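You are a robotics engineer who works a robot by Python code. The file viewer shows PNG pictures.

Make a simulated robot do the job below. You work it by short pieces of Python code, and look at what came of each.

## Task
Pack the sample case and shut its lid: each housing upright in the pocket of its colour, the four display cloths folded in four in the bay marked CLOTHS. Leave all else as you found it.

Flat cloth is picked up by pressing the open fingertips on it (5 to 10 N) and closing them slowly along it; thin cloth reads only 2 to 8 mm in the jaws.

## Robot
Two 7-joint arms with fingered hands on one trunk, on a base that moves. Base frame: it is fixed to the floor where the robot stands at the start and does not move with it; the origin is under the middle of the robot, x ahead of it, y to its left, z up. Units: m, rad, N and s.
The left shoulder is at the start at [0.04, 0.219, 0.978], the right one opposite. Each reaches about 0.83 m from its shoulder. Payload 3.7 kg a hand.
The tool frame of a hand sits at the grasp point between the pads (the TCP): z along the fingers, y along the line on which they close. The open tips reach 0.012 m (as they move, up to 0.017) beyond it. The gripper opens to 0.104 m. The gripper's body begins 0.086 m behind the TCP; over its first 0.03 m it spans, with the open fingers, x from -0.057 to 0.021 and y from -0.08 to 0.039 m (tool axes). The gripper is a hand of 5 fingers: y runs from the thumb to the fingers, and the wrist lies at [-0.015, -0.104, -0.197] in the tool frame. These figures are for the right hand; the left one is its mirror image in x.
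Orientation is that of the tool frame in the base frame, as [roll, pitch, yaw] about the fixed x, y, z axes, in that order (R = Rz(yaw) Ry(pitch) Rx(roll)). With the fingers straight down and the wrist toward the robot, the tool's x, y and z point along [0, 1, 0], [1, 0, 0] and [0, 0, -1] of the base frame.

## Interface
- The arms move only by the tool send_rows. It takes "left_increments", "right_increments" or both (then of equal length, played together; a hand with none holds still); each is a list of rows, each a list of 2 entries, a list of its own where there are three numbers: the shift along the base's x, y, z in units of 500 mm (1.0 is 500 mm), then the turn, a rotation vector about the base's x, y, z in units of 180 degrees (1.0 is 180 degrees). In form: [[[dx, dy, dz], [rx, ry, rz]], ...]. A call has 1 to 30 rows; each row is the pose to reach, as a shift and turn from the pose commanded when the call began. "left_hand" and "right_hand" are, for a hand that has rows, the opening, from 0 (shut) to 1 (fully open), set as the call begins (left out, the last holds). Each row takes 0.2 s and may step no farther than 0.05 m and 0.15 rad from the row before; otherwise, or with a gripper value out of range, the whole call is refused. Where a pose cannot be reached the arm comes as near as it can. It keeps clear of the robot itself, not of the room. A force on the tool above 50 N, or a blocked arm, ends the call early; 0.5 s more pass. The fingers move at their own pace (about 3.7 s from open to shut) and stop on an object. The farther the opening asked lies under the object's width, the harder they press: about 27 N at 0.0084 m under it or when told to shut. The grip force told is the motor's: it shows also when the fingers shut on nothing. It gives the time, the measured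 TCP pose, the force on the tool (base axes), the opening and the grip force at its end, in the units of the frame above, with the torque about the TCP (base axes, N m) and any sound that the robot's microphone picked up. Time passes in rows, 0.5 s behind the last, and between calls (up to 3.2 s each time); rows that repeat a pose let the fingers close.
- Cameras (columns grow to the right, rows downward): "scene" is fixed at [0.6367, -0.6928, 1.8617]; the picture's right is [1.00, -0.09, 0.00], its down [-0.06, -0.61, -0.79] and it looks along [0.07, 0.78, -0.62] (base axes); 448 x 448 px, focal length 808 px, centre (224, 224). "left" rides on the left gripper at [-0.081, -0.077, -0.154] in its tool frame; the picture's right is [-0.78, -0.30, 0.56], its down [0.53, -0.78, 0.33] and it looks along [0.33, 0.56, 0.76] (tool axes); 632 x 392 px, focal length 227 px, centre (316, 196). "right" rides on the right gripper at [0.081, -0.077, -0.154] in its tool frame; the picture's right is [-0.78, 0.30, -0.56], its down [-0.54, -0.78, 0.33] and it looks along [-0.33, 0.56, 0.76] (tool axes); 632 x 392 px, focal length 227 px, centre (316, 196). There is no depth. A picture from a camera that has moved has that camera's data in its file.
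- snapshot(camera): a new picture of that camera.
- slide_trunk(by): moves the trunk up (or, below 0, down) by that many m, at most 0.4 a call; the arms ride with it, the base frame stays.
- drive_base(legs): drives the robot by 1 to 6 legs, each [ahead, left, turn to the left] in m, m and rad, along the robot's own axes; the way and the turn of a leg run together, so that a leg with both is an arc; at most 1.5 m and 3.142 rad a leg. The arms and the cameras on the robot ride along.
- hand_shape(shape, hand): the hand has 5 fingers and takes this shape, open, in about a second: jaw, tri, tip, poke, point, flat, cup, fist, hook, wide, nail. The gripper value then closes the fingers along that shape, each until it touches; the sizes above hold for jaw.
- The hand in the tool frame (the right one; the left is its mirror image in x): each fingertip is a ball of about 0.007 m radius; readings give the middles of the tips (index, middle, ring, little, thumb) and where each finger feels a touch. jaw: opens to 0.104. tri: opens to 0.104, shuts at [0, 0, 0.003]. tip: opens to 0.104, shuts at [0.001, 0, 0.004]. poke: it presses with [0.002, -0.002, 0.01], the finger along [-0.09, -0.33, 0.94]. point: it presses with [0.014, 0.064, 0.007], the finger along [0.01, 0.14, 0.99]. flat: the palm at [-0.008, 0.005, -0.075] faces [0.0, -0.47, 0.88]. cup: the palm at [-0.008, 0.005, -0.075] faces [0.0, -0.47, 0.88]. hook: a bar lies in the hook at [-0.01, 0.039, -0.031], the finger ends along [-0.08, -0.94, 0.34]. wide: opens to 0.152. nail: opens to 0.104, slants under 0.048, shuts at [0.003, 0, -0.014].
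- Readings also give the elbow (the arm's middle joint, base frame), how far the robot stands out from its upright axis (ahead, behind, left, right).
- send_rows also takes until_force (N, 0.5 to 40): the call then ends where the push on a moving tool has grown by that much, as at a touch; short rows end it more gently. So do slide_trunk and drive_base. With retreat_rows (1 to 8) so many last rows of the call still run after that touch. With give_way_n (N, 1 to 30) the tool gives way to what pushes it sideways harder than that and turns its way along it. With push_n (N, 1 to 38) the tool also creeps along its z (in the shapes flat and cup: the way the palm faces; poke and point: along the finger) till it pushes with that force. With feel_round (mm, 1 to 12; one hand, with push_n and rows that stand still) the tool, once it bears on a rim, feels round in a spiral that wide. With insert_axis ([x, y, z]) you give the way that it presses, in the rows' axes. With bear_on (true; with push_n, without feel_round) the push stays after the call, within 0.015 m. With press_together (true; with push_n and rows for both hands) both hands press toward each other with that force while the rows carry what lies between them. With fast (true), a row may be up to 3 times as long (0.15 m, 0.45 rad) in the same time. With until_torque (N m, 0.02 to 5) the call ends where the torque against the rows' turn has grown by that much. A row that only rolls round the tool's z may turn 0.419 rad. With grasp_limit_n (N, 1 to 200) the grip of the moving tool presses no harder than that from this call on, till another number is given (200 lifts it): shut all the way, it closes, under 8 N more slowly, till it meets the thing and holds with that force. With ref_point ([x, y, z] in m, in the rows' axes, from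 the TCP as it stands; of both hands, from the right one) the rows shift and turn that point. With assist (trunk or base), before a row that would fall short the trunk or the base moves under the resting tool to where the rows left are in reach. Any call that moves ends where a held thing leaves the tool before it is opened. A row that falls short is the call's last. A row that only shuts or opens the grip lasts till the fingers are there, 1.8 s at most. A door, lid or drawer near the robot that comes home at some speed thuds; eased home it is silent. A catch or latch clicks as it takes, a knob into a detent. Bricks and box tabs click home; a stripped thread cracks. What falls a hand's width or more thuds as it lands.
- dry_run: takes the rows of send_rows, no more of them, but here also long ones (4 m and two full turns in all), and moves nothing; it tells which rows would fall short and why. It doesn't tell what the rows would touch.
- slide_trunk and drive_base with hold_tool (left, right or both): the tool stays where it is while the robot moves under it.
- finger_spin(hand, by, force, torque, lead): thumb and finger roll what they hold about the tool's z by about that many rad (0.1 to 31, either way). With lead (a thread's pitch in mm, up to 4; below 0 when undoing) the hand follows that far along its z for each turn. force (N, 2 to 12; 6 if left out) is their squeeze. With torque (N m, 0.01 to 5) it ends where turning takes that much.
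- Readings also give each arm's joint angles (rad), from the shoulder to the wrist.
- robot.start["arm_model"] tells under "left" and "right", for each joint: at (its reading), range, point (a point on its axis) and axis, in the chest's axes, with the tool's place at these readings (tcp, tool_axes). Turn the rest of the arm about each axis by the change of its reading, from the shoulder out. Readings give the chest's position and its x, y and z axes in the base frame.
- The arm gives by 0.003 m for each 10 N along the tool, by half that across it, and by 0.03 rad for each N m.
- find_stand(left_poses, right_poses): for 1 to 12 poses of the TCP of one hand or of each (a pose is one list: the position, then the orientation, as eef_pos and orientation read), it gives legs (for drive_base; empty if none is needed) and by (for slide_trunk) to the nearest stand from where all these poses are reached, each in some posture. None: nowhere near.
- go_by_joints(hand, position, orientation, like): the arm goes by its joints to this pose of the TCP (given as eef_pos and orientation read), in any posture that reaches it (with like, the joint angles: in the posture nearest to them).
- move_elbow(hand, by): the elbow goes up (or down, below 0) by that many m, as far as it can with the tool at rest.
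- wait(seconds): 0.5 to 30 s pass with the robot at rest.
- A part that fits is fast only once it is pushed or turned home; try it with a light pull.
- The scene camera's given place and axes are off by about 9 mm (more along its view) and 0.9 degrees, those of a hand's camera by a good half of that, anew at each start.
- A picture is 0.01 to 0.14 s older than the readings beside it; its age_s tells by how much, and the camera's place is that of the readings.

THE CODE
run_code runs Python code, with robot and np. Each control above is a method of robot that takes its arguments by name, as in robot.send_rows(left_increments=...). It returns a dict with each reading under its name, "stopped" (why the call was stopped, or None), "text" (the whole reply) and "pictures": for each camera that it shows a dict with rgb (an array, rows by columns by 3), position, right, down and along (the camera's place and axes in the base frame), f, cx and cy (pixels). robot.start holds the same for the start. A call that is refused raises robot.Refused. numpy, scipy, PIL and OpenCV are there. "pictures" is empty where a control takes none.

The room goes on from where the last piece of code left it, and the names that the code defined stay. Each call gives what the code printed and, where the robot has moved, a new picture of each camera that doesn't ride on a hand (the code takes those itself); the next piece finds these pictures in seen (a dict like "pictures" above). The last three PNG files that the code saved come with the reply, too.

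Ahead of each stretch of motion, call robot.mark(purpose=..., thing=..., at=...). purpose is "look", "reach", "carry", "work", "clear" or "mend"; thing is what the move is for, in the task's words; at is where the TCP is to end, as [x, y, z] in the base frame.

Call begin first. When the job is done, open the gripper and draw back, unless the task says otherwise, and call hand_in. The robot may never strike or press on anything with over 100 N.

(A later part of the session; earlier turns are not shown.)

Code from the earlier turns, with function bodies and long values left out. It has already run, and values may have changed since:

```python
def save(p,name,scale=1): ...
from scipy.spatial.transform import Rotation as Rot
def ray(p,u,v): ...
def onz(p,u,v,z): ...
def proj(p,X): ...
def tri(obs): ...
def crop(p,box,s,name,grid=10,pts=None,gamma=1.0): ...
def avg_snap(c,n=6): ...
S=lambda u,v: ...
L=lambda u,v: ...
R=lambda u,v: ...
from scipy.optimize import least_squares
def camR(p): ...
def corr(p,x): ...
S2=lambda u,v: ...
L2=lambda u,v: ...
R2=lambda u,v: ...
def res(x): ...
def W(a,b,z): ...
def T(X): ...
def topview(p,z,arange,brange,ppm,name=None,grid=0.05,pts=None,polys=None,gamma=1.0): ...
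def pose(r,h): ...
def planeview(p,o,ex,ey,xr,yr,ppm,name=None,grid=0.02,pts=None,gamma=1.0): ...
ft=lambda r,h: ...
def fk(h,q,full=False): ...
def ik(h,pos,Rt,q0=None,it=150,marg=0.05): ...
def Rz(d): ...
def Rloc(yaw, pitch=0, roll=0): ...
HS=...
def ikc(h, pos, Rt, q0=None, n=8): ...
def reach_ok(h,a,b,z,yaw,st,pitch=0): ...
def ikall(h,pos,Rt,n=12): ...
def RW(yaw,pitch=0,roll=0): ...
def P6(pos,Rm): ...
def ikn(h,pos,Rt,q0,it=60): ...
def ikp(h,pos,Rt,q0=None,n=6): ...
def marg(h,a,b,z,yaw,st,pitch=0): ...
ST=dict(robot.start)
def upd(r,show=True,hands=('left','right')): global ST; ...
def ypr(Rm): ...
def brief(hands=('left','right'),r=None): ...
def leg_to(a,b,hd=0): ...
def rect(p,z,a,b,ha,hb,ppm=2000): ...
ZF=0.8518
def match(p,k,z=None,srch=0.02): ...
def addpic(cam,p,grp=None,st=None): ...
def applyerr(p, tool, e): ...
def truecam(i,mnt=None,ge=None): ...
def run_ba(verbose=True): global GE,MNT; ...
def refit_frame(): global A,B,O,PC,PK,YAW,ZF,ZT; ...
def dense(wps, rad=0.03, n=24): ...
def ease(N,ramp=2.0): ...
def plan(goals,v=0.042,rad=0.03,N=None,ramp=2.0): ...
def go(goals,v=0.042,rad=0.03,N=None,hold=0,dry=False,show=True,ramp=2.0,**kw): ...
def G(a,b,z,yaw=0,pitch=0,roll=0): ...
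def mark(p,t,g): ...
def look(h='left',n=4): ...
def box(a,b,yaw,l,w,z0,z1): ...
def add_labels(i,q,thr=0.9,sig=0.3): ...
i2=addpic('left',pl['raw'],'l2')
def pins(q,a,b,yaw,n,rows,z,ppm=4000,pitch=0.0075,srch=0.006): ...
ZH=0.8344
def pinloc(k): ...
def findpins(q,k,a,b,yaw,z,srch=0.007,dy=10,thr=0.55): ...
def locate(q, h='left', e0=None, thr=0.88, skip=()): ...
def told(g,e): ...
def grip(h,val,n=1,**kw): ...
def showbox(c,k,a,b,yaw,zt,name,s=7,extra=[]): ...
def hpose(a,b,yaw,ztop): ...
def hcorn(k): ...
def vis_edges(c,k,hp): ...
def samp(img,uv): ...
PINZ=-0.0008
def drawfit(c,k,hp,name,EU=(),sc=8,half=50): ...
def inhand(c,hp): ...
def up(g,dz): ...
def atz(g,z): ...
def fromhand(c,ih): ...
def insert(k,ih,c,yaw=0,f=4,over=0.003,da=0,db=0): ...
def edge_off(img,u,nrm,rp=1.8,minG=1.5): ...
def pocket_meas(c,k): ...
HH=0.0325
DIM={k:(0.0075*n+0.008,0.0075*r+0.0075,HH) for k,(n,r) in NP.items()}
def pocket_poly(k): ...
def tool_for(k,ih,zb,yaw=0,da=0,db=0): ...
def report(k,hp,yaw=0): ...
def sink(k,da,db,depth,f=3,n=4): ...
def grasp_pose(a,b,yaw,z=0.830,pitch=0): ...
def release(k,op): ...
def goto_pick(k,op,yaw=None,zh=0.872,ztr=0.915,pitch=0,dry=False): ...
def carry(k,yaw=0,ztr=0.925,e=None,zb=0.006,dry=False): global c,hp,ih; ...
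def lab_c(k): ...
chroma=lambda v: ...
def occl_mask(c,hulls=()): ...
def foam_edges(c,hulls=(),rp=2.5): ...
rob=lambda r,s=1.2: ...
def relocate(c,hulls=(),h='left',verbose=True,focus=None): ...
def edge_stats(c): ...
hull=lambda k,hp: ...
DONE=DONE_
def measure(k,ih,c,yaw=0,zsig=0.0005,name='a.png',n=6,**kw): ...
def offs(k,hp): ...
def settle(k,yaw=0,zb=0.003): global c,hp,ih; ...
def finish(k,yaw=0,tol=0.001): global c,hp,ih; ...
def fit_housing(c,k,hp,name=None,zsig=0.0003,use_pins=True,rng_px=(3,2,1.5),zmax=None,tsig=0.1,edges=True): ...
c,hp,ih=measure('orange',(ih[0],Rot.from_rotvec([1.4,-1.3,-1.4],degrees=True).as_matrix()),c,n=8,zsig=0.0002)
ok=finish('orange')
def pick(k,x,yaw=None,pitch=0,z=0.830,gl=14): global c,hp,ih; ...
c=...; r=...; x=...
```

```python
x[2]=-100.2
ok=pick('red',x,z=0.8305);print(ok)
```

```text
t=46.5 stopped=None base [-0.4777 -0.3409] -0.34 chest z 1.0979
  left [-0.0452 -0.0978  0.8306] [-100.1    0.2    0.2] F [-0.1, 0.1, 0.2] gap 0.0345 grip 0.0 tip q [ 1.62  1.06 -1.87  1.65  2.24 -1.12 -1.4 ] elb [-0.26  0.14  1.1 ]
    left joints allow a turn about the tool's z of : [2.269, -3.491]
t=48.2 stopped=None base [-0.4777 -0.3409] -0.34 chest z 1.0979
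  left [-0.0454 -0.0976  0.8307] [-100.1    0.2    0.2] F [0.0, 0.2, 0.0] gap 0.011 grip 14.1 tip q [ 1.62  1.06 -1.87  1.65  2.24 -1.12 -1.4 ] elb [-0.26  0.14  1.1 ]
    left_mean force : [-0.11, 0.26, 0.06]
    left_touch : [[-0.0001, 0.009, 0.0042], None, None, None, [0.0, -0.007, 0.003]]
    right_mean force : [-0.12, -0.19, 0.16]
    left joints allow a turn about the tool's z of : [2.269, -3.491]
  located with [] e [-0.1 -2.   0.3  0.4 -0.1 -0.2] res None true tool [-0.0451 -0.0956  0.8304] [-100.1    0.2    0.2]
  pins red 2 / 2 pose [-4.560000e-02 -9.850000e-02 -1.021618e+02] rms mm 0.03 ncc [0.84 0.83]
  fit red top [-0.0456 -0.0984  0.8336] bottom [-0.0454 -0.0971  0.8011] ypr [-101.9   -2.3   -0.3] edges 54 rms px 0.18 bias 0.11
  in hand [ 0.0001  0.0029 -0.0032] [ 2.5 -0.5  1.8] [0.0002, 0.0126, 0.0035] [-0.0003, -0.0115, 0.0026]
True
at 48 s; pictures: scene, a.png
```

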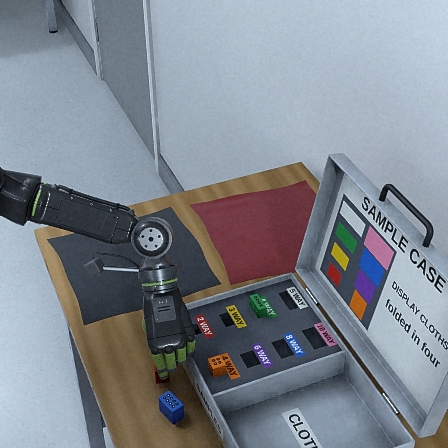

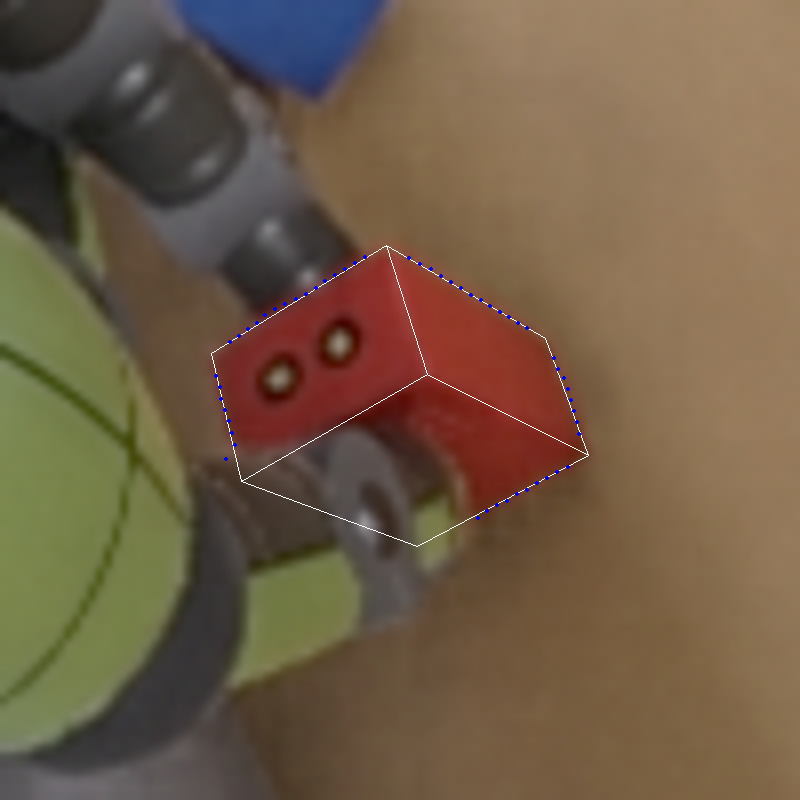

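```python
EP=np.array([0.9,0.6,-0.1,-2.5,3.2,-0.3])/1000
def place(k,yaw=0,**kw):
    carry(k,yaw,**kw)
    da,db,dz=offs(k,hp);y=ypr(hp[1])
    if max(abs(da),abs(db))>0.006 or abs(y[0]-yaw)>8 or max(abs(y[1]),abs(y[2]))>8: print('far off, check');return False
    if max(abs(da),abs(db))>0.0007 or abs(y[0]-yaw)>1 or max(abs(y[1]),abs(y[2]))>2: settle(k,yaw)
    return finish(k,yaw)
ok=place('red');print(ok)
```

```text
t=53.0 stopped=None base [-0.4777 -0.3409] -0.34 chest z 1.0962
  left [ 0.0293 -0.0547  0.8847] [1.3 2.3 0.1] F [-0.4, 0.2, -0.2] gap 0.011 grip 13.9 tip q [ 1.95  1.13 -2.1   2.02  1.01 -0.96  1.13] elb [-0.29  0.16  1.14]
    left_touch : [[0.0001, 0.0089, 0.0031], None, None, None, [-0.0007, -0.007, 0.0033]]
    left joints allow a turn about the tool's z of : [3.491, -2.269]
  goal [ 0.0287 -0.0549  0.8852] [1.8 2.4 0.2]
  located with ['white', 'purple', 'blue', 'pink'] e [ 0.3  0.  -0.2 -2.8  2.6 -0.1] res 0.04 true tool [ 0.0294 -0.0545  0.8849] [1.3 2.4 0.3]
  edges 245 rms 0.16 e [ 0.3  0.3  0.1 -2.5  1.2 -0.4] true tool [ 0.0296 -0.0544  0.8846] [1.4 2.4 0.2]
  pins red 2 / 2 pose [ 0.0325 -0.0553  0.6856] rms mm 0.01 ncc [0.85 0.82]
  fit red top [ 0.0324 -0.0554  0.888 ] bottom [ 0.032  -0.0561  0.8556] ypr [ 0.3 -0.7 -1.2] edges 52 rms px 0.26 bias 0.23
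  >> bottom off pocket mm: a 0.0 b -2.3  above foam 5.4  yaw 0.3 pitch -0.7 roll -1.2
  in hand [-0.001   0.0029 -0.0033] [ 3.1 -1.4  1. ]
t=53.9 stopped=None base [-0.4777 -0.3409] -0.34 chest z 1.0962
  left [ 0.0284 -0.0534  0.8825] [1.4 2.8 1.5] F [-0.4, -0.1, -0.3] gap 0.011 grip 14.2 tip q [ 1.95  1.13 -2.1   2.03  0.97 -0.98  1.15] elb [-0.29  0.16  1.14]
    left_touch : [[-0.0001, 0.0086, 0.0038], None, None, None, [-0.0008, -0.0063, 0.0029]]
    left joints allow a turn about the tool's z of : [3.491, -2.269]
  goal [ 0.029  -0.0531  0.8822] [1.  3.  1.3]
  located with ['yellow', 'white', 'purple', 'blue', 'pink'] e [ 0.7 -0.3 -0.3 -2.3  0.8  0.2] res 0.11 true tool [ 0.028  -0.0528  0.8828] [1.4 2.9 1.5]
  edges 248 rms 0.16 e [ 0.6  0.2  0.  -1.8 -0.3 -0.3] true tool [ 0.0285 -0.0528  0.8825] [1.4 2.9 1.5]
  pins red 2 / 2 pose [ 0.0313 -0.0541 -0.1361] rms mm 0.03 ncc [0.84 0.81]
  fit red top [ 0.0313 -0.0541  0.8859] bottom [ 0.031  -0.0541  0.8534] ypr [ 0.3 -0.4  0.1] edges 51 rms px 0.27 bias 0.23
  >> bottom off pocket mm: a -1.0 b -0.2  above foam 3.3  yaw 0.3 pitch -0.4 roll 0.1
  in hand [-0.0013  0.0029 -0.0033] [ 3.3 -1.4  1.1]
t=55.2 stopped=None base [-0.4777 -0.3409] -0.34 chest z 1.0963
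  left [ 0.0301 -0.0529  0.8648] [1.3 2.9 1.5] F [-0.4, 0.6, 2.3] gap 0.011 grip 13.7 tip q [ 1.9   1.12 -2.1   2.02  0.92 -0.95  1.18] elb [-0.28  0.15  1.14]
    left_touch : [[-0.001, 0.009, 0.0045], None, None, None, [-0.0002, -0.0072, 0.0034]]
    left joints allow a turn about the tool's z of : [3.491, -2.269]
  went down 0.0177
  sunk 0.0144
  located with ['white', 'purple', 'blue', 'pink'] e [ 0.6 -0.1 -0.2 -2.7  0.4  0.2] res 0.07 true tool [ 0.03   -0.0523  0.865 ] [1.3 3.1 1.5]
True
at 55 s; pictures: scene, a.png, b.png
```

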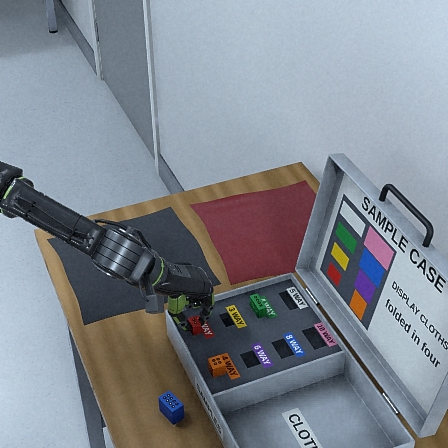

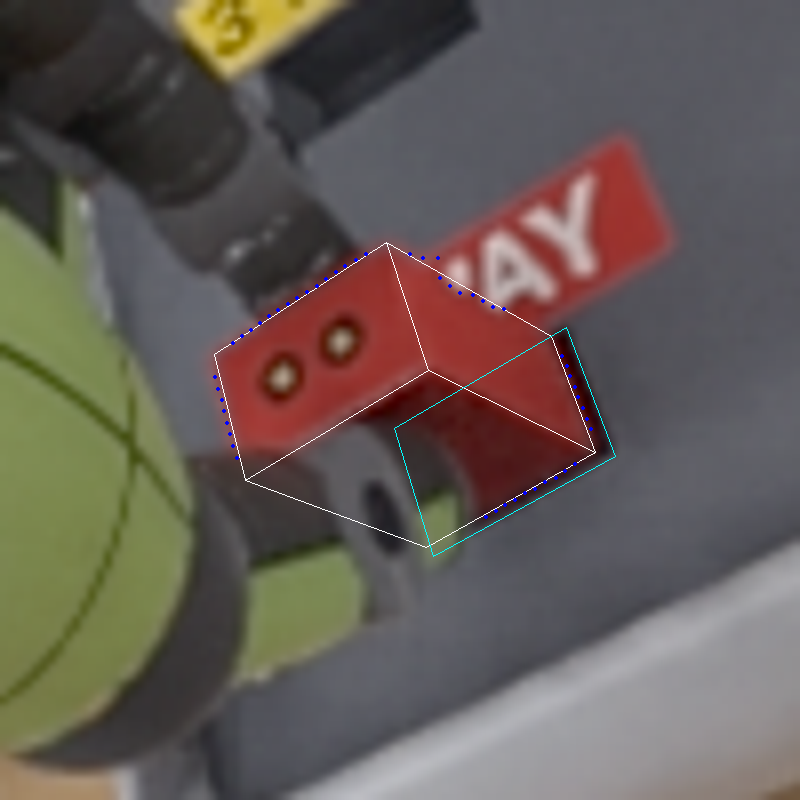

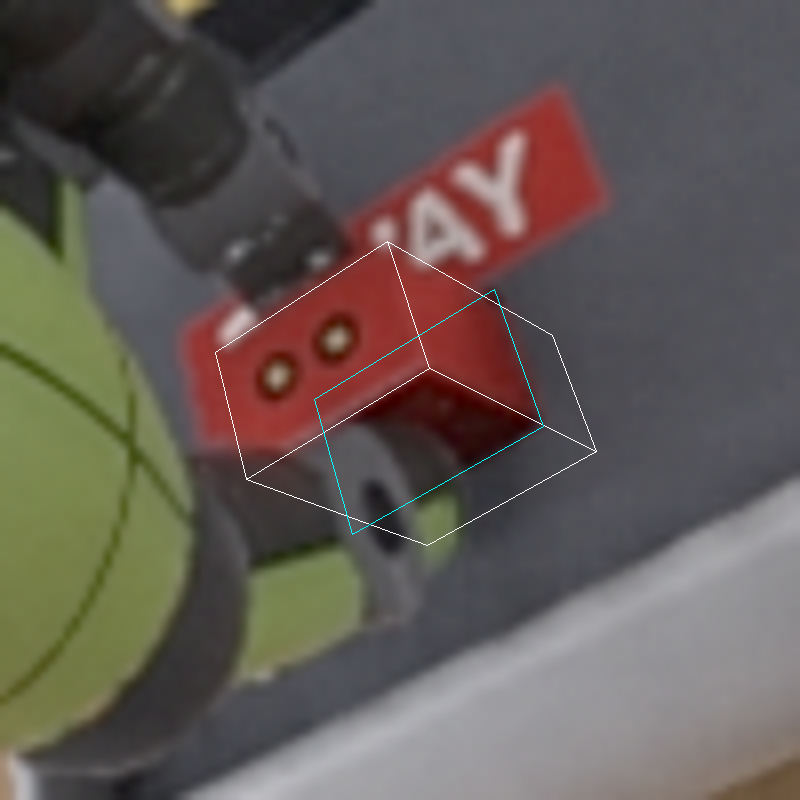

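```python
def approach(prev,opprev,k,op,**kw):
    global c,x
    r=goto_pick(k,op,dry=True,**kw)
    if 'every row' not in r['text']: return None
    release(prev,opprev)
    r=goto_pick(k,op,**kw)
    pl=look();c=locate(pl,skip=DONE,e0=np.array([0.3,0,0,0,0,0])/1000);c=relocate(c);x,_=findpins(c,k,*HS[k],ZH)
    save(c,'c.png',2);return x
HS['blue']=(-0.0555,-0.1715,16.5)
x=approach('red',0.3,'blue',0.41)
```

```text
8 rows: every row is in reach
left fingertips at the last pose, as now bent (base frame): [[0.638, 0.161, 0.867], [0.62, 0.159, 0.929], [0.609, 0.172, 0.936], [0.602, 0.182, 0.941], [0.617, 0.147, 0.868]]
t=58.8 stopped=None base [-0.4777 -0.3409] -0.34 chest z 1.0972
  left [-0.0586 -0.1723  0.8715] [16.6  0.   0. ] F [-0.3, 0.2, 0.1] gap 0.0425 grip 0.1 tip q [ 1.88  0.79 -2.03  2.33  0.93 -1.44  1.93] elb [-0.21  0.09  1.16]
    left joints allow a turn about the tool's z of : [4.538, -1.222]
  located with ['white', 'purple', 'blue', 'pink'] e [-0.8  1.3 -1.5 -2.9 -0.4  1.6] res 0.14 true tool [-0.0571 -0.1727  0.873 ] [16.5  0.2 -0. ]
  edges 193 rms 0.32 e [-0.6  2.  -1.1 -2.8 -2.2  0.8] true tool [-0.0565 -0.1722  0.8726] [16.5  0.2 -0.1]
  pins blue 8 / 8 pose [-0.0546 -0.1704 16.6286] rms mm 0.05 ncc [0.89 0.82 0.9  0.77 0.89 0.82 0.82 0.74]
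at 59 s; pictures: scene, c.png
```

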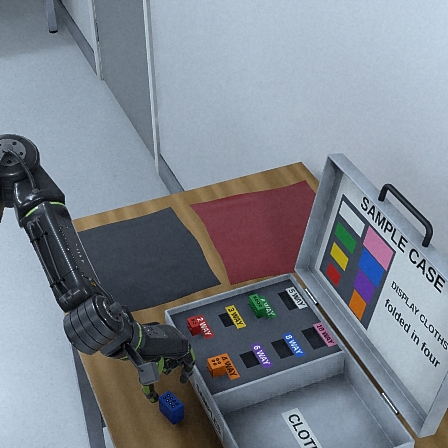

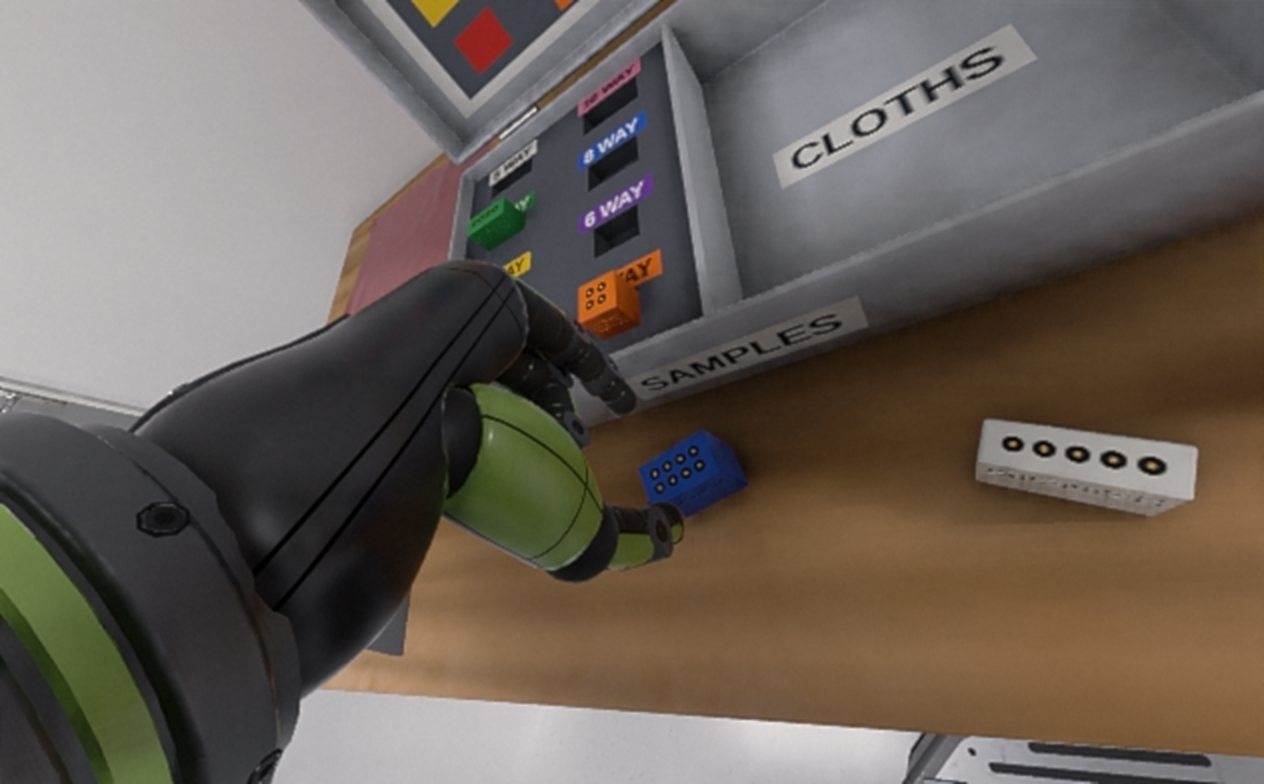

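```python
def pinz(c,k,x):
    x2,out=findpins(c,k,*x,ZH);PL=np.c_[pinloc(k),np.zeros(len(pinloc(k)))]
    uv=np.array([proj(c,W(a,b,ZH)) for m,a,b,_ in out]);idx=out[:,0].astype(int)
    s=least_squares(lambda p:(proj(c,W(p[0],p[1],p[3])+PL[idx]@RW(p[2]).T)-uv).ravel(),[*x2,ZH],x_scale=[.001,.001,1,.001])
    cov=np.linalg.inv(s.jac.T@s.jac)*max(np.mean(s.fun**2),0.03**2)
    print('  pin-scale pose',s.x.round(4),'sd z %.4f'%np.sqrt(cov[3,3]));return s.x
pinz(c,'blue',x);xw=pinz(c,'white',HS['white']);pinz(truecam(i2),'green',HS['green'])
def pick(k,x,yaw=None,pitch=0,z=0.830,gl=14,rel=True):
    global c,ih,hp,cpre
    y=x[2] if yaw is None else yaw
    g=told(grasp_pose(x[0],x[1],y,z,pitch),c['e']);mark('reach',k+' housing',g)
    r=go({'left':[g]},v=0.02,until_force=5)
    if r['stopped']: return False
    pl=look(n=8);e=c['e'];c=applyerr(pl,pose(ST,'left'),e);c['e']=e;tl=pose(ST,'left');c['tool']=(tl[0]+tl[1]@e[:3],tl[1]@Rot.from_rotvec(e[3:]).as_matrix());cpre=c
    try: pinz(c,k,x)
    except Exception as ex: print('pinz failed',ex)
    grip('left',0.0,grasp_limit_n=gl)
    pl=look(n=6);c=applyerr(pl,pose(ST,'left'),e);c['e']=e;tl=pose(ST,'left');c['tool']=(tl[0]+tl[1]@e[:3],tl[1]@Rot.from_rotvec(e[3:]).as_matrix())
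    hp=fit_housing(c,k,hpose(x[0],x[1],x[2],ZH+PINZ),'a.png',zsig=0.0001,tsig=0.05);ih=inhand(c,hp)
    print('  in hand',ih[0].round(4),Rot.from_matrix(ih[1]).as_rotvec(degrees=True).round(1),ST['left_fingertips'][0],ST['left_fingertips'][4])
    return True
ok=pick('blue',x);print(ok)
```

```text
pins blue 8 / 8 pose [-0.0546 -0.1705 16.6414] rms mm 0.04 ncc [0.88 0.82 0.91 0.78 0.88 0.82 0.82 0.73]
  pin-scale pose [-0.0547 -0.1705 16.6282  0.8345] sd z 0.0003
  pins white 5 / 5 pose [ -0.0779  -0.3058 -25.5499] rms mm 0.02 ncc [0.89 0.89 0.89 0.9  0.89]
  pin-scale pose [ -0.078   -0.3057 -25.5453   0.8349] sd z 0.0001
  pins green 4 / 4 pose [ 2.52000e-02  4.48000e-02 -2.63839e+01] rms mm 0.05 ncc [0.88 0.88 0.89 0.86]
  pin-scale pose [ 2.48000e-02  4.47000e-02 -2.63765e+01  8.35100e-01] sd z 0.0004
t=61.0 stopped=None base [-0.4777 -0.3409] -0.34 chest z 1.0972
  left [-0.0561 -0.1697  0.829 ] [16.6  0.  -0.1] F [-0.1, 0.0, -0.1] gap 0.0425 grip 0.0 tip q [ 1.79  0.77 -2.1   2.3   0.8  -1.4   1.99] elb [-0.2   0.08  1.14]
    left joints allow a turn about the tool's z of : [1.047, -1.222]
  pins blue 8 / 8 pose [-0.0545 -0.1704 16.6064] rms mm 0.03 ncc [0.91 0.92 0.89 0.91 0.89 0.94 0.91 0.88]
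  pin-scale pose [-0.0545 -0.1705 16.619   0.8345] sd z 0.0001
t=62.7 stopped=None base [-0.4777 -0.3409] -0.34 chest z 1.0972
  left [-0.0562 -0.1697  0.8291] [16.6  0.   0. ] F [-0.2, 0.1, -0.3] gap 0.0163 grip 14.2 tip q [ 1.79  0.77 -2.1   2.3   0.8  -1.4   1.99] elb [-0.2   0.08  1.14]
    left_mean force : [-0.15, 0.12, -0.02]
    left_touch : [[-0.0033, 0.0088, 0.0042], None, None, None, [-0.0008, -0.0141, 0.0027]]
    right_mean force : [-0.22, 0.03, -0.05]
    left joints allow a turn about the tool's z of : [1.047, -1.222]
  pins blue 8 / 8 pose [-0.0543 -0.171  10.9066] rms mm 0.07 ncc [0.91 0.87 0.87 0.93 0.92 0.84 0.91 0.88]
  fit blue top [-0.0543 -0.1711  0.8336] bottom [-0.0553 -0.1717  0.8012] ypr [10.8 -1.8 -0.7] edges 77 rms px 0.22 bias 0.34
  in hand [-0.0013 -0.0006 -0.0034] [ 2.  -0.5  5.7] [-0.003, 0.0122, 0.0044] [0.0, -0.0198, 0.0028]
True
at 63 s; pictures: scene, a.png
```

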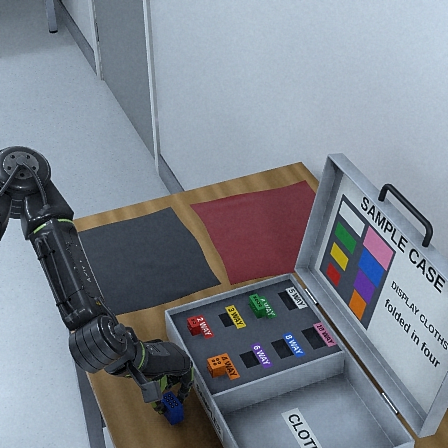

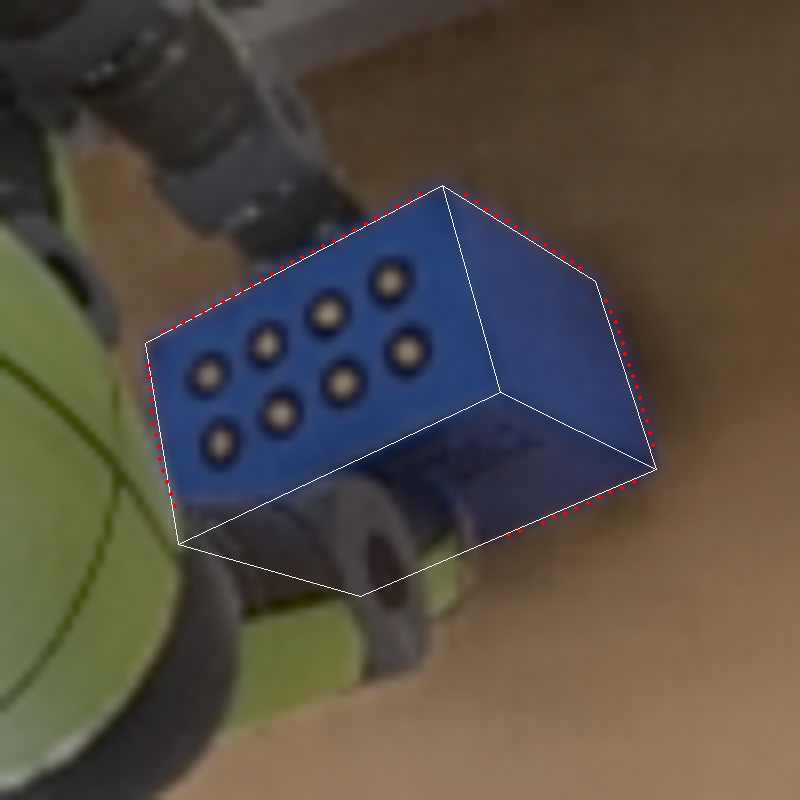

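```python
HS['white']=tuple(xw[:3])
EP=np.array([1.3,0.3,0,-2.3,2.5,-0.3])/1000
ok=place('blue');print(ok)
```

```text
t=65.5 stopped=None base [-0.4777 -0.3409] -0.34 chest z 1.0977
  left [ 0.1524 -0.1531  0.8844] [5.8 1.8 0.4] F [-0.2, -0.1, -0.4] gap 0.015 grip 13.7 tip q [ 1.8   0.62 -1.98  1.5   1.13 -0.98  1.2 ] elb [-0.17  0.04  1.15]
    left_touch : [[-0.0002, 0.0091, 0.0043], None, None, None, [-0.0008, -0.0144, 0.0038]]
    left joints allow a turn about the tool's z of : [1.745, -1.745]
  goal [ 0.1528 -0.1538  0.8852] [5.7 1.9 0.3]
  located with ['yellow', 'purple', 'pink'] e [ 1.6  2.1  0.3 -2.9  2.1  1. ] res 0.09 true tool [ 0.1543 -0.1514  0.8842] [5.8 2.  0.5]
  edges 195 rms 0.22 e [ 1.7  2.2  0.1 -3.3  1.4  1.6] true tool [ 0.1544 -0.1512  0.8844] [5.8 2.  0.5]
  pins blue 8 / 8 pose [ 0.1538 -0.1518  6.0722] rms mm 0.12 ncc [0.9  0.87 0.82 0.89 0.89 0.83 0.88 0.89]
  fit blue top [ 0.1534 -0.1522  0.8885] bottom [ 0.1535 -0.1518  0.856 ] ypr [6.5 0.3 0.8] edges 73 rms px 0.34 bias 0.12
  >> bottom off pocket mm: a 1.2 b 2.1  above foam 5.9  yaw 6.5 pitch 0.3 roll 0.8
  in hand [-0.0009 -0.001  -0.0042] [ 1.7  0.3 -0.7]
t=66.3 stopped=None base [-0.4777 -0.3409] -0.34 chest z 1.0977
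  left [ 0.1516 -0.1547  0.8822] [-0.7  1.3 -0.3] F [-0.1, 0.1, -0.5] gap 0.015 grip 13.8 tip q [ 1.78  0.65 -1.96  1.49  1.18 -0.9   1.05] elb [-0.17  0.05  1.15]
    left_touch : [[-0.0003, 0.0092, 0.0032], None, None, None, [-0.0012, -0.0136, 0.002]]
    left joints allow a turn about the tool's z of : [1.571, -1.745]
  goal [ 0.1512 -0.1547  0.8815] [-0.6  1.6 -0.4]
  located with ['yellow', 'purple'] e [ 2.   1.8  0.1 -3.3  1.4  2.1] res 0.02 true tool [ 0.1534 -0.1527  0.8821] [-0.8  1.5 -0.2]
  edges 159 rms 0.22 e [ 2.1  1.9  0.  -3.4  1.4  2.1] true tool [ 0.1535 -0.1526  0.8822] [-0.8  1.5 -0.2]
  pins blue 8 / 8 pose [ 0.1521 -0.1535 -0.1571] rms mm 0.04 ncc [0.92 0.88 0.84 0.9  0.92 0.84 0.91 0.9 ]
  fit blue top [ 0.152  -0.1536  0.8865] bottom [ 0.1519 -0.154   0.854 ] ypr [-0.4 -0.2 -0.7] edges 73 rms px 0.27 bias 0.16
  >> bottom off pocket mm: a -0.4 b -0.1  above foam 3.9  yaw -0.4 pitch -0.2 roll -0.7
  in hand [-0.0011 -0.0014 -0.0043] [ 1.7 -0.5 -0.4]
t=68.1 stopped=stopped in row 5 (left hand): the force on the tool changed by as much as was asked; the commanded pose now lies on the row's line, as far along as the tool got base [-0.4777 -0.3409] -0.34 chest z 1.0977
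  left [ 0.1519 -0.1553  0.8649] [-0.5  1.3 -0.3] F [-0.1, 0.3, 0.5] gap 0.015 grip 13.9 tip q [ 1.74  0.64 -1.96  1.48  1.14 -0.88  1.08] elb [-0.17  0.05  1.14]
    left_touch : [[-0.001, 0.0089, 0.0036], None, None, None, [-0.0011, -0.0132, 0.0032]]
    left joints allow a turn about the tool's z of : [1.571, -1.745]
    stopped in row 5 (left hand) : the force on the tool changed by as much as was asked; the commanded pose now lies on the row's line, as far along as the tool got
  went down 0.0173
  sunk 0.0134
  located with ['yellow', 'purple'] e [ 1.9  1.9  0.1 -3.4  1.5  2.4] res 0.01 true tool [ 0.1538 -0.1535  0.8648] [-0.7  1.5 -0.2]
True
at 68 s; pictures: scene, a.png, b.png
```

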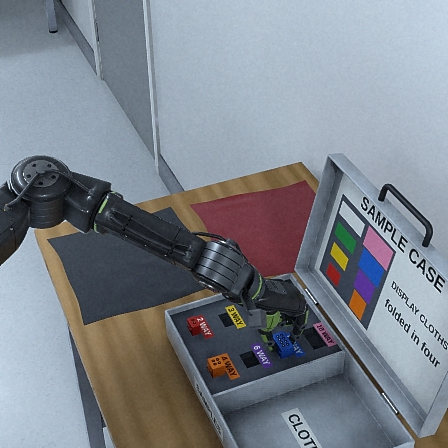

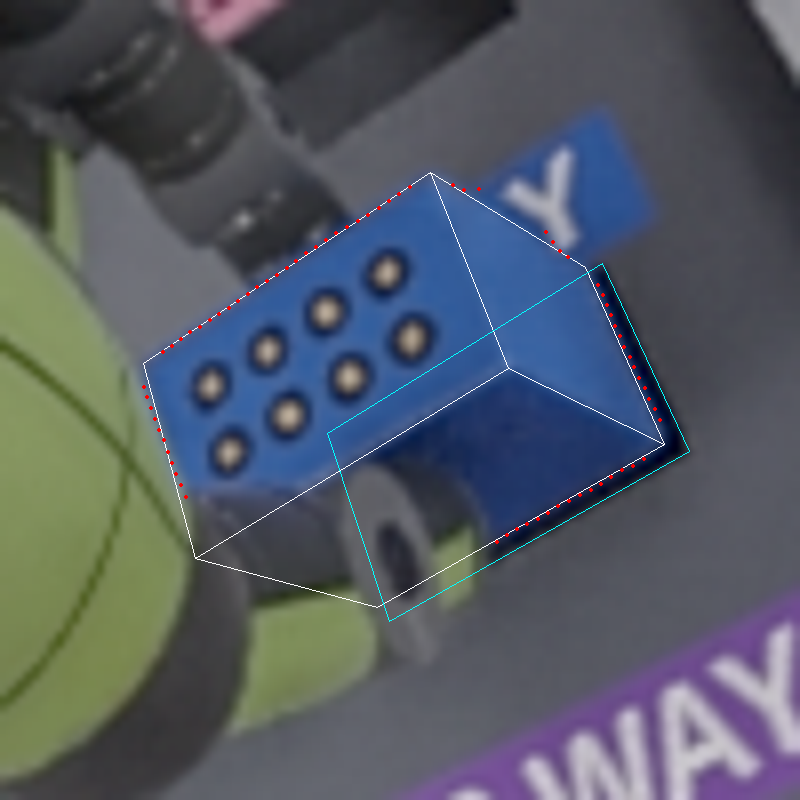

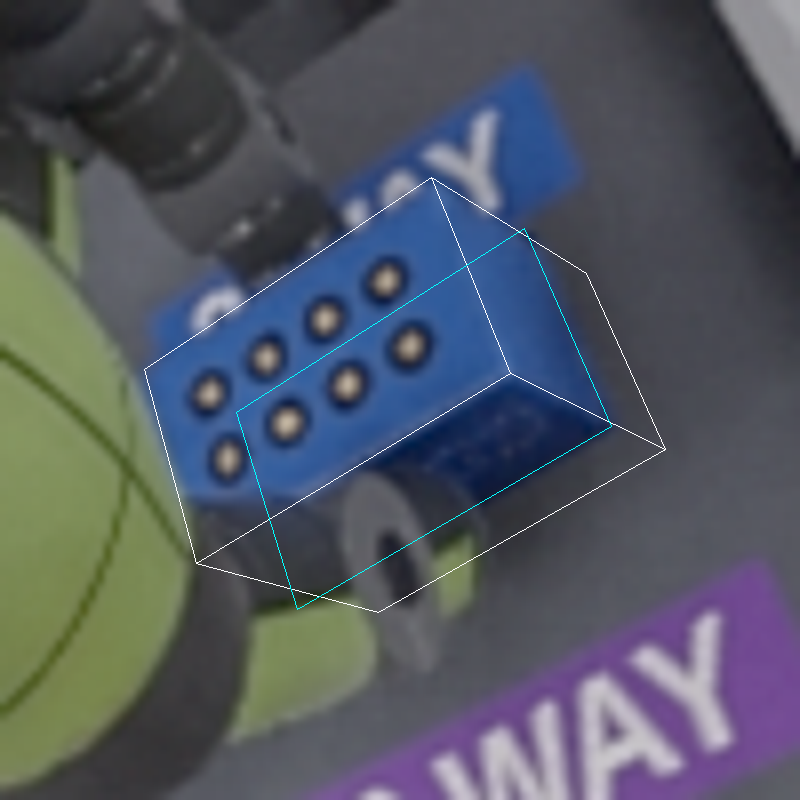

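```python
x=approach('blue',0.36,'white',0.34)
if x is not None:
    xz=pinz(c,'white',x)
    if abs(xz[3]-ZH)<0.002 and np.hypot(x[0]-HS['white'][0],x[1]-HS['white'][1])<0.005:
        ok=pick('white',x);print(ok)
```

```text
11 rows: every row is in reach
left fingertips at the last pose, as now bent (base frame): [[0.656, 0.018, 0.868], [0.642, 0.028, 0.931], [0.642, 0.045, 0.937], [0.643, 0.057, 0.943], [0.625, 0.021, 0.869]]
t=72.1 stopped=None base [-0.4777 -0.3409] -0.34 chest z 1.0973
  left [-0.0812 -0.3052  0.8717] [-25.5  -0.    0. ] F [-0.4, 0.0, -0.1] gap 0.0341 grip 0.0 tip q [ 1.81  0.58 -1.93  2.28  0.9  -1.12  1.48] elb [-0.17  0.03  1.16]
    left joints allow a turn about the tool's z of : [0.698, -1.745]
  located with [] e [0.3 0.  0.  0.  0.  0. ] res None true tool [-0.0811 -0.3049  0.8717] [-25.5  -0.    0. ]
  few edges
  pins white 5 / 5 pose [ -0.0806  -0.3058 -25.4469] rms mm 0.04 ncc [0.84 0.84 0.85 0.77 0.61]
  pins white 5 / 5 pose [ -0.0806  -0.3058 -25.4421] rms mm 0.05 ncc [0.84 0.84 0.85 0.76 0.61]
  pin-scale pose [ -0.0805  -0.3057 -25.4466   0.8343] sd z 0.0003
t=74.4 stopped=None base [-0.4777 -0.3409] -0.34 chest z 1.0967
  left [-0.08   -0.3052  0.83  ] [-25.4  -0.    0. ] F [-0.6, 0.8, 0.1] gap 0.0341 grip 0.0 tip q [ 1.71  0.56 -1.99  2.25  0.75 -1.1   1.52] elb [-0.16  0.03  1.13]
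    left joints allow a turn about the tool's z of : [0.698, -1.745]
  pins white 5 / 5 pose [ -0.0806  -0.3059 -25.5564] rms mm 0.05 ncc [0.85 0.85 0.85 0.84 0.83]
  pin-scale pose [ -0.0802  -0.3058 -25.5613   0.8338] sd z 0.0003
t=76.1 stopped=None base [-0.4777 -0.3409] -0.34 chest z 1.0962
  left [-0.0802 -0.3051  0.8301] [-25.5  -0.   -0.1] F [-0.7, 0.2, -0.2] gap 0.0103 grip 13.2 tip q [ 1.71  0.56 -1.99  2.25  0.75 -1.1   1.52] elb [-0.16  0.03  1.13]
    left_mean force : [-0.45, 0.11, -0.09]
    left_touch : [[-0.0003, 0.0055, 0.0038], None, None, None, [0.0006, -0.0095, 0.0031]]
    right_mean force : [-0.05, -0.12, 0.23]
    left joints allow a turn about the tool's z of : [0.698, -1.745]
  pins white 5 / 5 pose [ -0.0814  -0.305  -27.1994] rms mm 0.04 ncc [0.86 0.86 0.85 0.85 0.77]
  fit white top [-0.0814 -0.305   0.8336] bottom [-0.0822 -0.3047  0.8011] ypr [-27.1  -1.6  -0.1] edges 81 rms px 0.23 bias 0.27
  in hand [-0.0008 -0.0011 -0.0035] [1.6 0.1 1.6] [-0.0012, 0.0098, 0.004] [-0.0002, -0.0149, 0.0014]
True
at 76 s; pictures: scene, c.png, a.png
```

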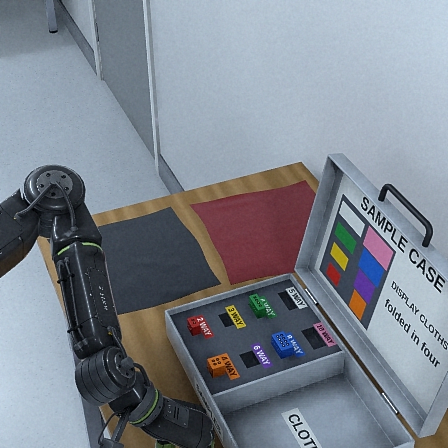

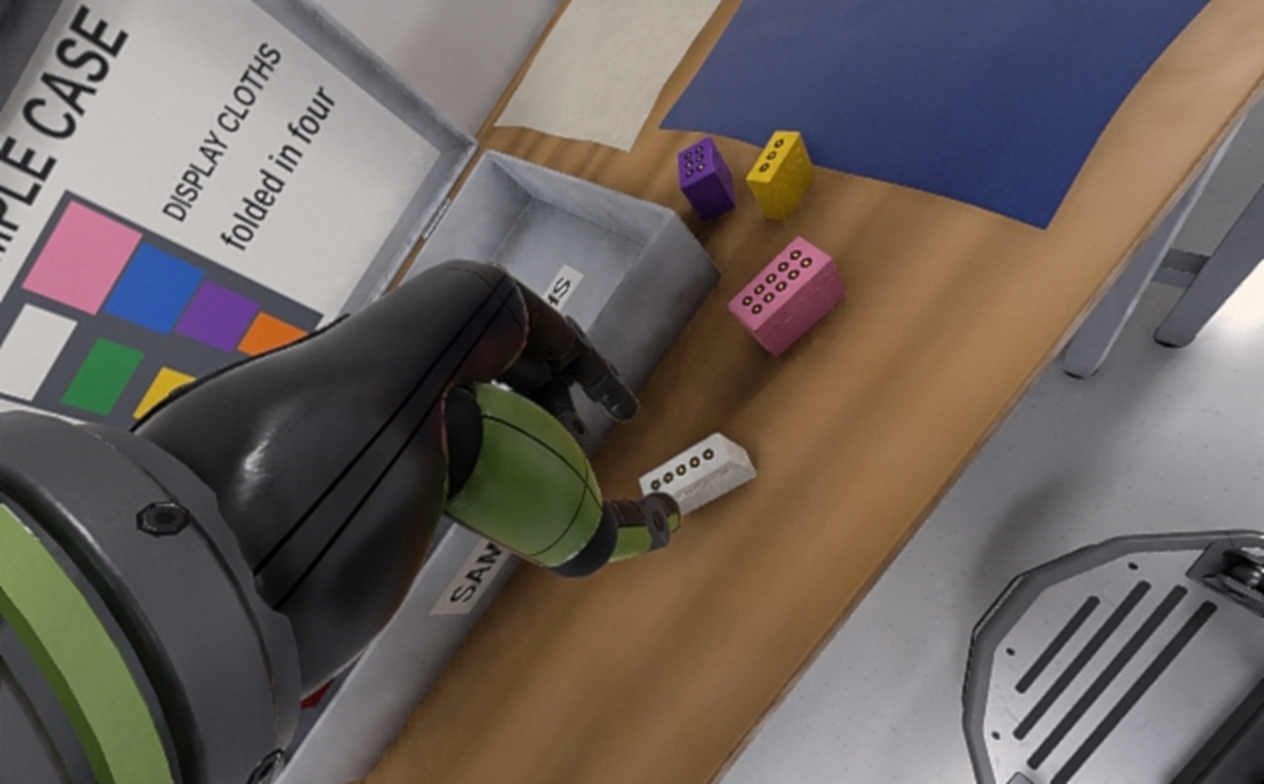

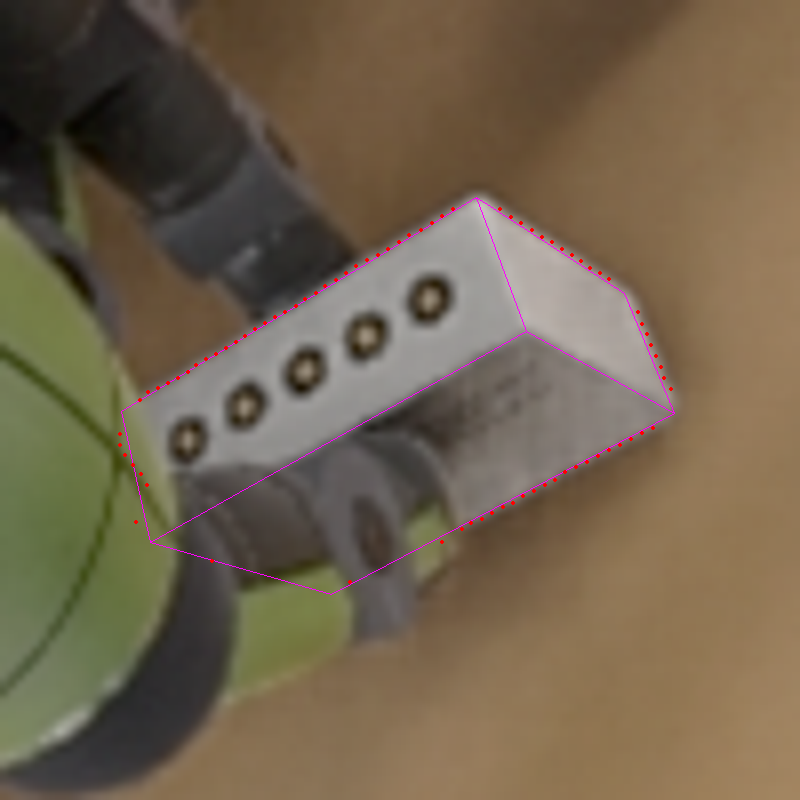

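```python
EP=np.array([2.0,1.0,0.2,-2.5,2.5,0.5])/1000
r=carry('white',dry=True)
if 'every row' in r['text']:
    ok=place('white');print(ok)
```

```text
16 rows: every row is in reach
left fingertips at the last pose, as now bent (base frame): [[0.858, 0.348, 0.882], [0.841, 0.353, 0.938], [0.832, 0.367, 0.945], [0.829, 0.377, 0.951], [0.835, 0.341, 0.883]]
t=79.9 stopped=None base [-0.4777 -0.3409] -0.34 chest z 1.0977
  left [ 0.2125 -0.0548  0.8851] [ 1.6  1.3 -0.2] F [-0.4, 0.1, -0.2] gap 0.0097 grip 14.2 tip q [ 1.71  0.66 -1.91  1.1   1.42 -0.81  0.61] elb [-0.17  0.05  1.13]
    left_touch : [[-0.0005, 0.005, 0.0045], None, None, None, [-0.0004, -0.0105, 0.0026]]
    left joints allow a turn about the tool's z of : [0.873, -1.222]
  goal [ 0.2122 -0.0553  0.8853] [ 1.6  1.4 -0.2]
  located with ['pink'] e [ 2.3  0.8  0.3 -2.5  2.6  0.6] res 0.01 true tool [ 0.2132 -0.0525  0.8848] [ 1.6  1.4 -0. ]
  edges 96 rms 0.22 e [ 2.2  1.3  0.3 -2.5  2.8  1.6] true tool [ 0.2137 -0.0525  0.8849] [ 1.5  1.4 -0. ]
  pins white 5 / 5 pose [ 0.2126 -0.0537 -0.2447] rms mm 0.03 ncc [0.88 0.87 0.84 0.87 0.74]
  fit white top [ 0.2123 -0.054   0.8888] bottom [ 0.2116 -0.0545  0.8563] ypr [-0.6 -1.2 -0.8] edges 78 rms px 0.22 bias 0.05
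  >> bottom off pocket mm: a -0.4 b -0.4  above foam 6.2  yaw -0.6 pitch -1.2 roll -0.8
  in hand [-0.0015 -0.0014 -0.004 ] [ 2.6 -0.8  2.1]
t=81.4 stopped=None base [-0.4777 -0.3409] -0.34 chest z 1.0976
  left [ 0.2127 -0.0555  0.8656] [ 1.6  1.4 -0.2] F [-1.3, 0.3, 2.6] gap 0.0097 grip 14.3 tip q [ 1.67  0.65 -1.91  1.09  1.4  -0.77  0.62] elb [-0.17  0.05  1.12]
    left_touch : [[-0.0012, 0.0054, 0.0037], None, None, None, [-0.0014, -0.0106, 0.0025]]
    left joints allow a turn about the tool's z of : [0.873, -1.222]
  went down 0.0195
  sunk 0.0133
  located with ['pink'] e [ 2.3  1.   0.4 -2.5  2.8  1.7] res 0.01 true tool [ 0.2136 -0.0532  0.8652] [ 1.5  1.6 -0. ]
True
at 81 s; pictures: scene, a.png, b.png
```

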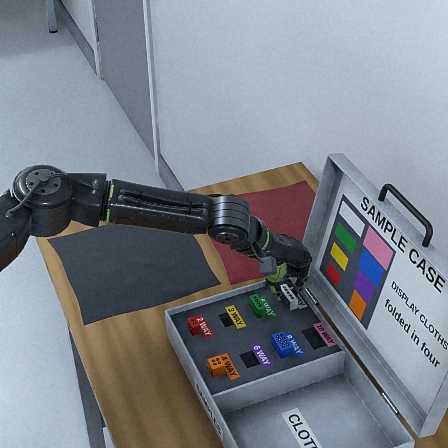

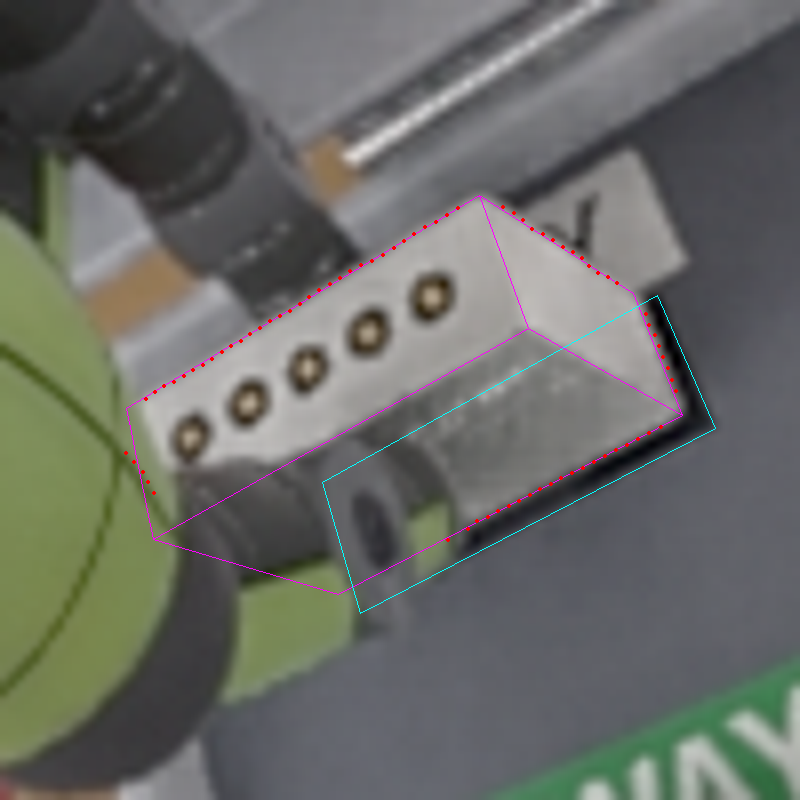

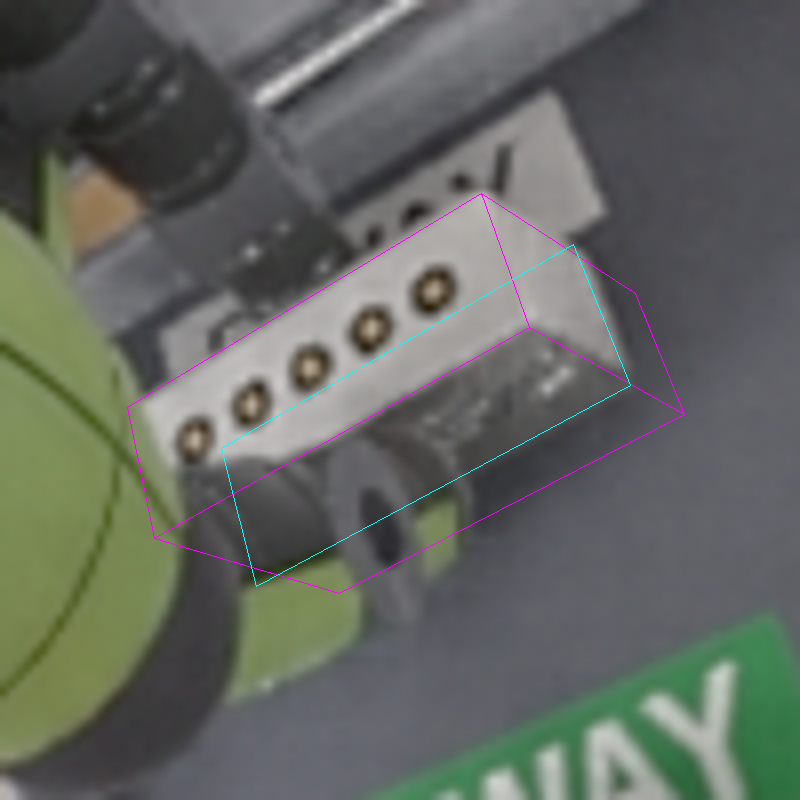

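```python
HS['pink']=(-0.0597,-0.4034,-13)
def getit(prev,opprev,k,op,**kw):
    x=approach(prev,opprev,k,op,**kw)
    if x is None: return False
    xz=pinz(c,k,x)
    if abs(xz[3]-ZH)<0.003 and np.hypot(x[0]-HS[k][0],x[1]-HS[k][1])<0.006: return pick(k,x)
    return False
ok=getit('white',0.22,'pink',0.41);print(ok)
```

```text
15 rows: every row is in reach
left fingertips at the last pose, as now bent (base frame): [[0.7, -0.069, 0.867], [0.689, -0.061, 0.929], [0.685, -0.044, 0.937], [0.684, -0.032, 0.942], [0.676, -0.071, 0.868]]
t=86.2 stopped=None base [-0.4777 -0.3409] -0.34 chest z 1.0975
  left [-0.0617 -0.4042  0.8725] [-12.9  -0.1  -0.3] F [-0.6, 0.2, 0.3] gap 0.0444 grip 0.1 tip q [ 1.83  0.17 -1.9   1.99  1.01 -1.26  1.78] elb [-0.13 -0.09  1.17]
    left joints allow a turn about the tool's z of : [0.873, -1.745]
  located with [] e [0.3 0.  0.  0.  0.  0. ] res None true tool [-0.0616 -0.4039  0.8725] [-12.9  -0.1  -0.3]
  few edges
  pins pink 10 / 10 pose [ -0.0635  -0.4037 -13.5013] rms mm 0.07 ncc [0.91 0.92 0.94 0.9  0.62 0.92 0.94 0.91 0.89 0.91]
  pins pink 10 / 10 pose [ -0.0635  -0.4037 -13.5032] rms mm 0.06 ncc [0.91 0.92 0.94 0.9  0.62 0.93 0.94 0.91 0.88 0.91]
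  pin-scale pose [ -0.0634  -0.4036 -13.5156   0.8343] sd z 0.0003
t=88.5 stopped=None base [-0.4777 -0.3409] -0.34 chest z 1.0975
  left [-0.0635 -0.4036  0.83  ] [-13.4  -0.2  -0.2] F [-0.2, 0.4, -0.1] gap 0.0444 grip 0.0 tip q [ 1.74  0.15 -1.96  1.98  0.89 -1.25  1.82] elb [-0.12 -0.09  1.14]
    left joints allow a turn about the tool's z of : [0.873, -1.745]
  pins pink 10 / 10 pose [ -0.0631  -0.4036 -13.7107] rms mm 0.04 ncc [0.95 0.95 0.93 0.93 0.92 0.95 0.94 0.91 0.91 0.91]
  pin-scale pose [ -0.0628  -0.4035 -13.7005   0.834 ] sd z 0.0001
t=90.4 stopped=None base [-0.4777 -0.3409] -0.34 chest z 1.0975
  left [-0.0635 -0.4037  0.83  ] [-13.4  -0.2  -0.2] F [-0.3, 0.4, -0.2] gap 0.0213 grip 13.9 tip q [ 1.74  0.15 -1.96  1.98  0.89 -1.25  1.82] elb [-0.12 -0.09  1.14]
    left_mean force : [-0.31, 0.23, -0.02]
    left_touch : [[-0.0012, 0.012, 0.0028], None, None, None, [0.0001, -0.0112, 0.0029]]
    right_mean force : [-0.05, -0.14, 0.04]
    left joints allow a turn about the tool's z of : [0.873, -1.745]
  pins pink 10 / 10 pose [ -0.062   -0.4038 -15.2006] rms mm 0.04 ncc [0.94 0.95 0.93 0.92 0.87 0.94 0.92 0.93 0.9  0.89]
  fit pink top [-0.062  -0.4038  0.8336] bottom [-0.0625 -0.4038  0.8011] ypr [-15.3  -0.9  -0.3] edges 64 rms px 0.26 bias 0.2
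  in hand [ 0.      0.0015 -0.0036] [ 0.7 -0.1  1.8] [-0.0012, 0.0164, 0.0031] [-0.0002, -0.0159, 0.0014]
True
at 90 s; pictures: scene, c.png, a.png
```

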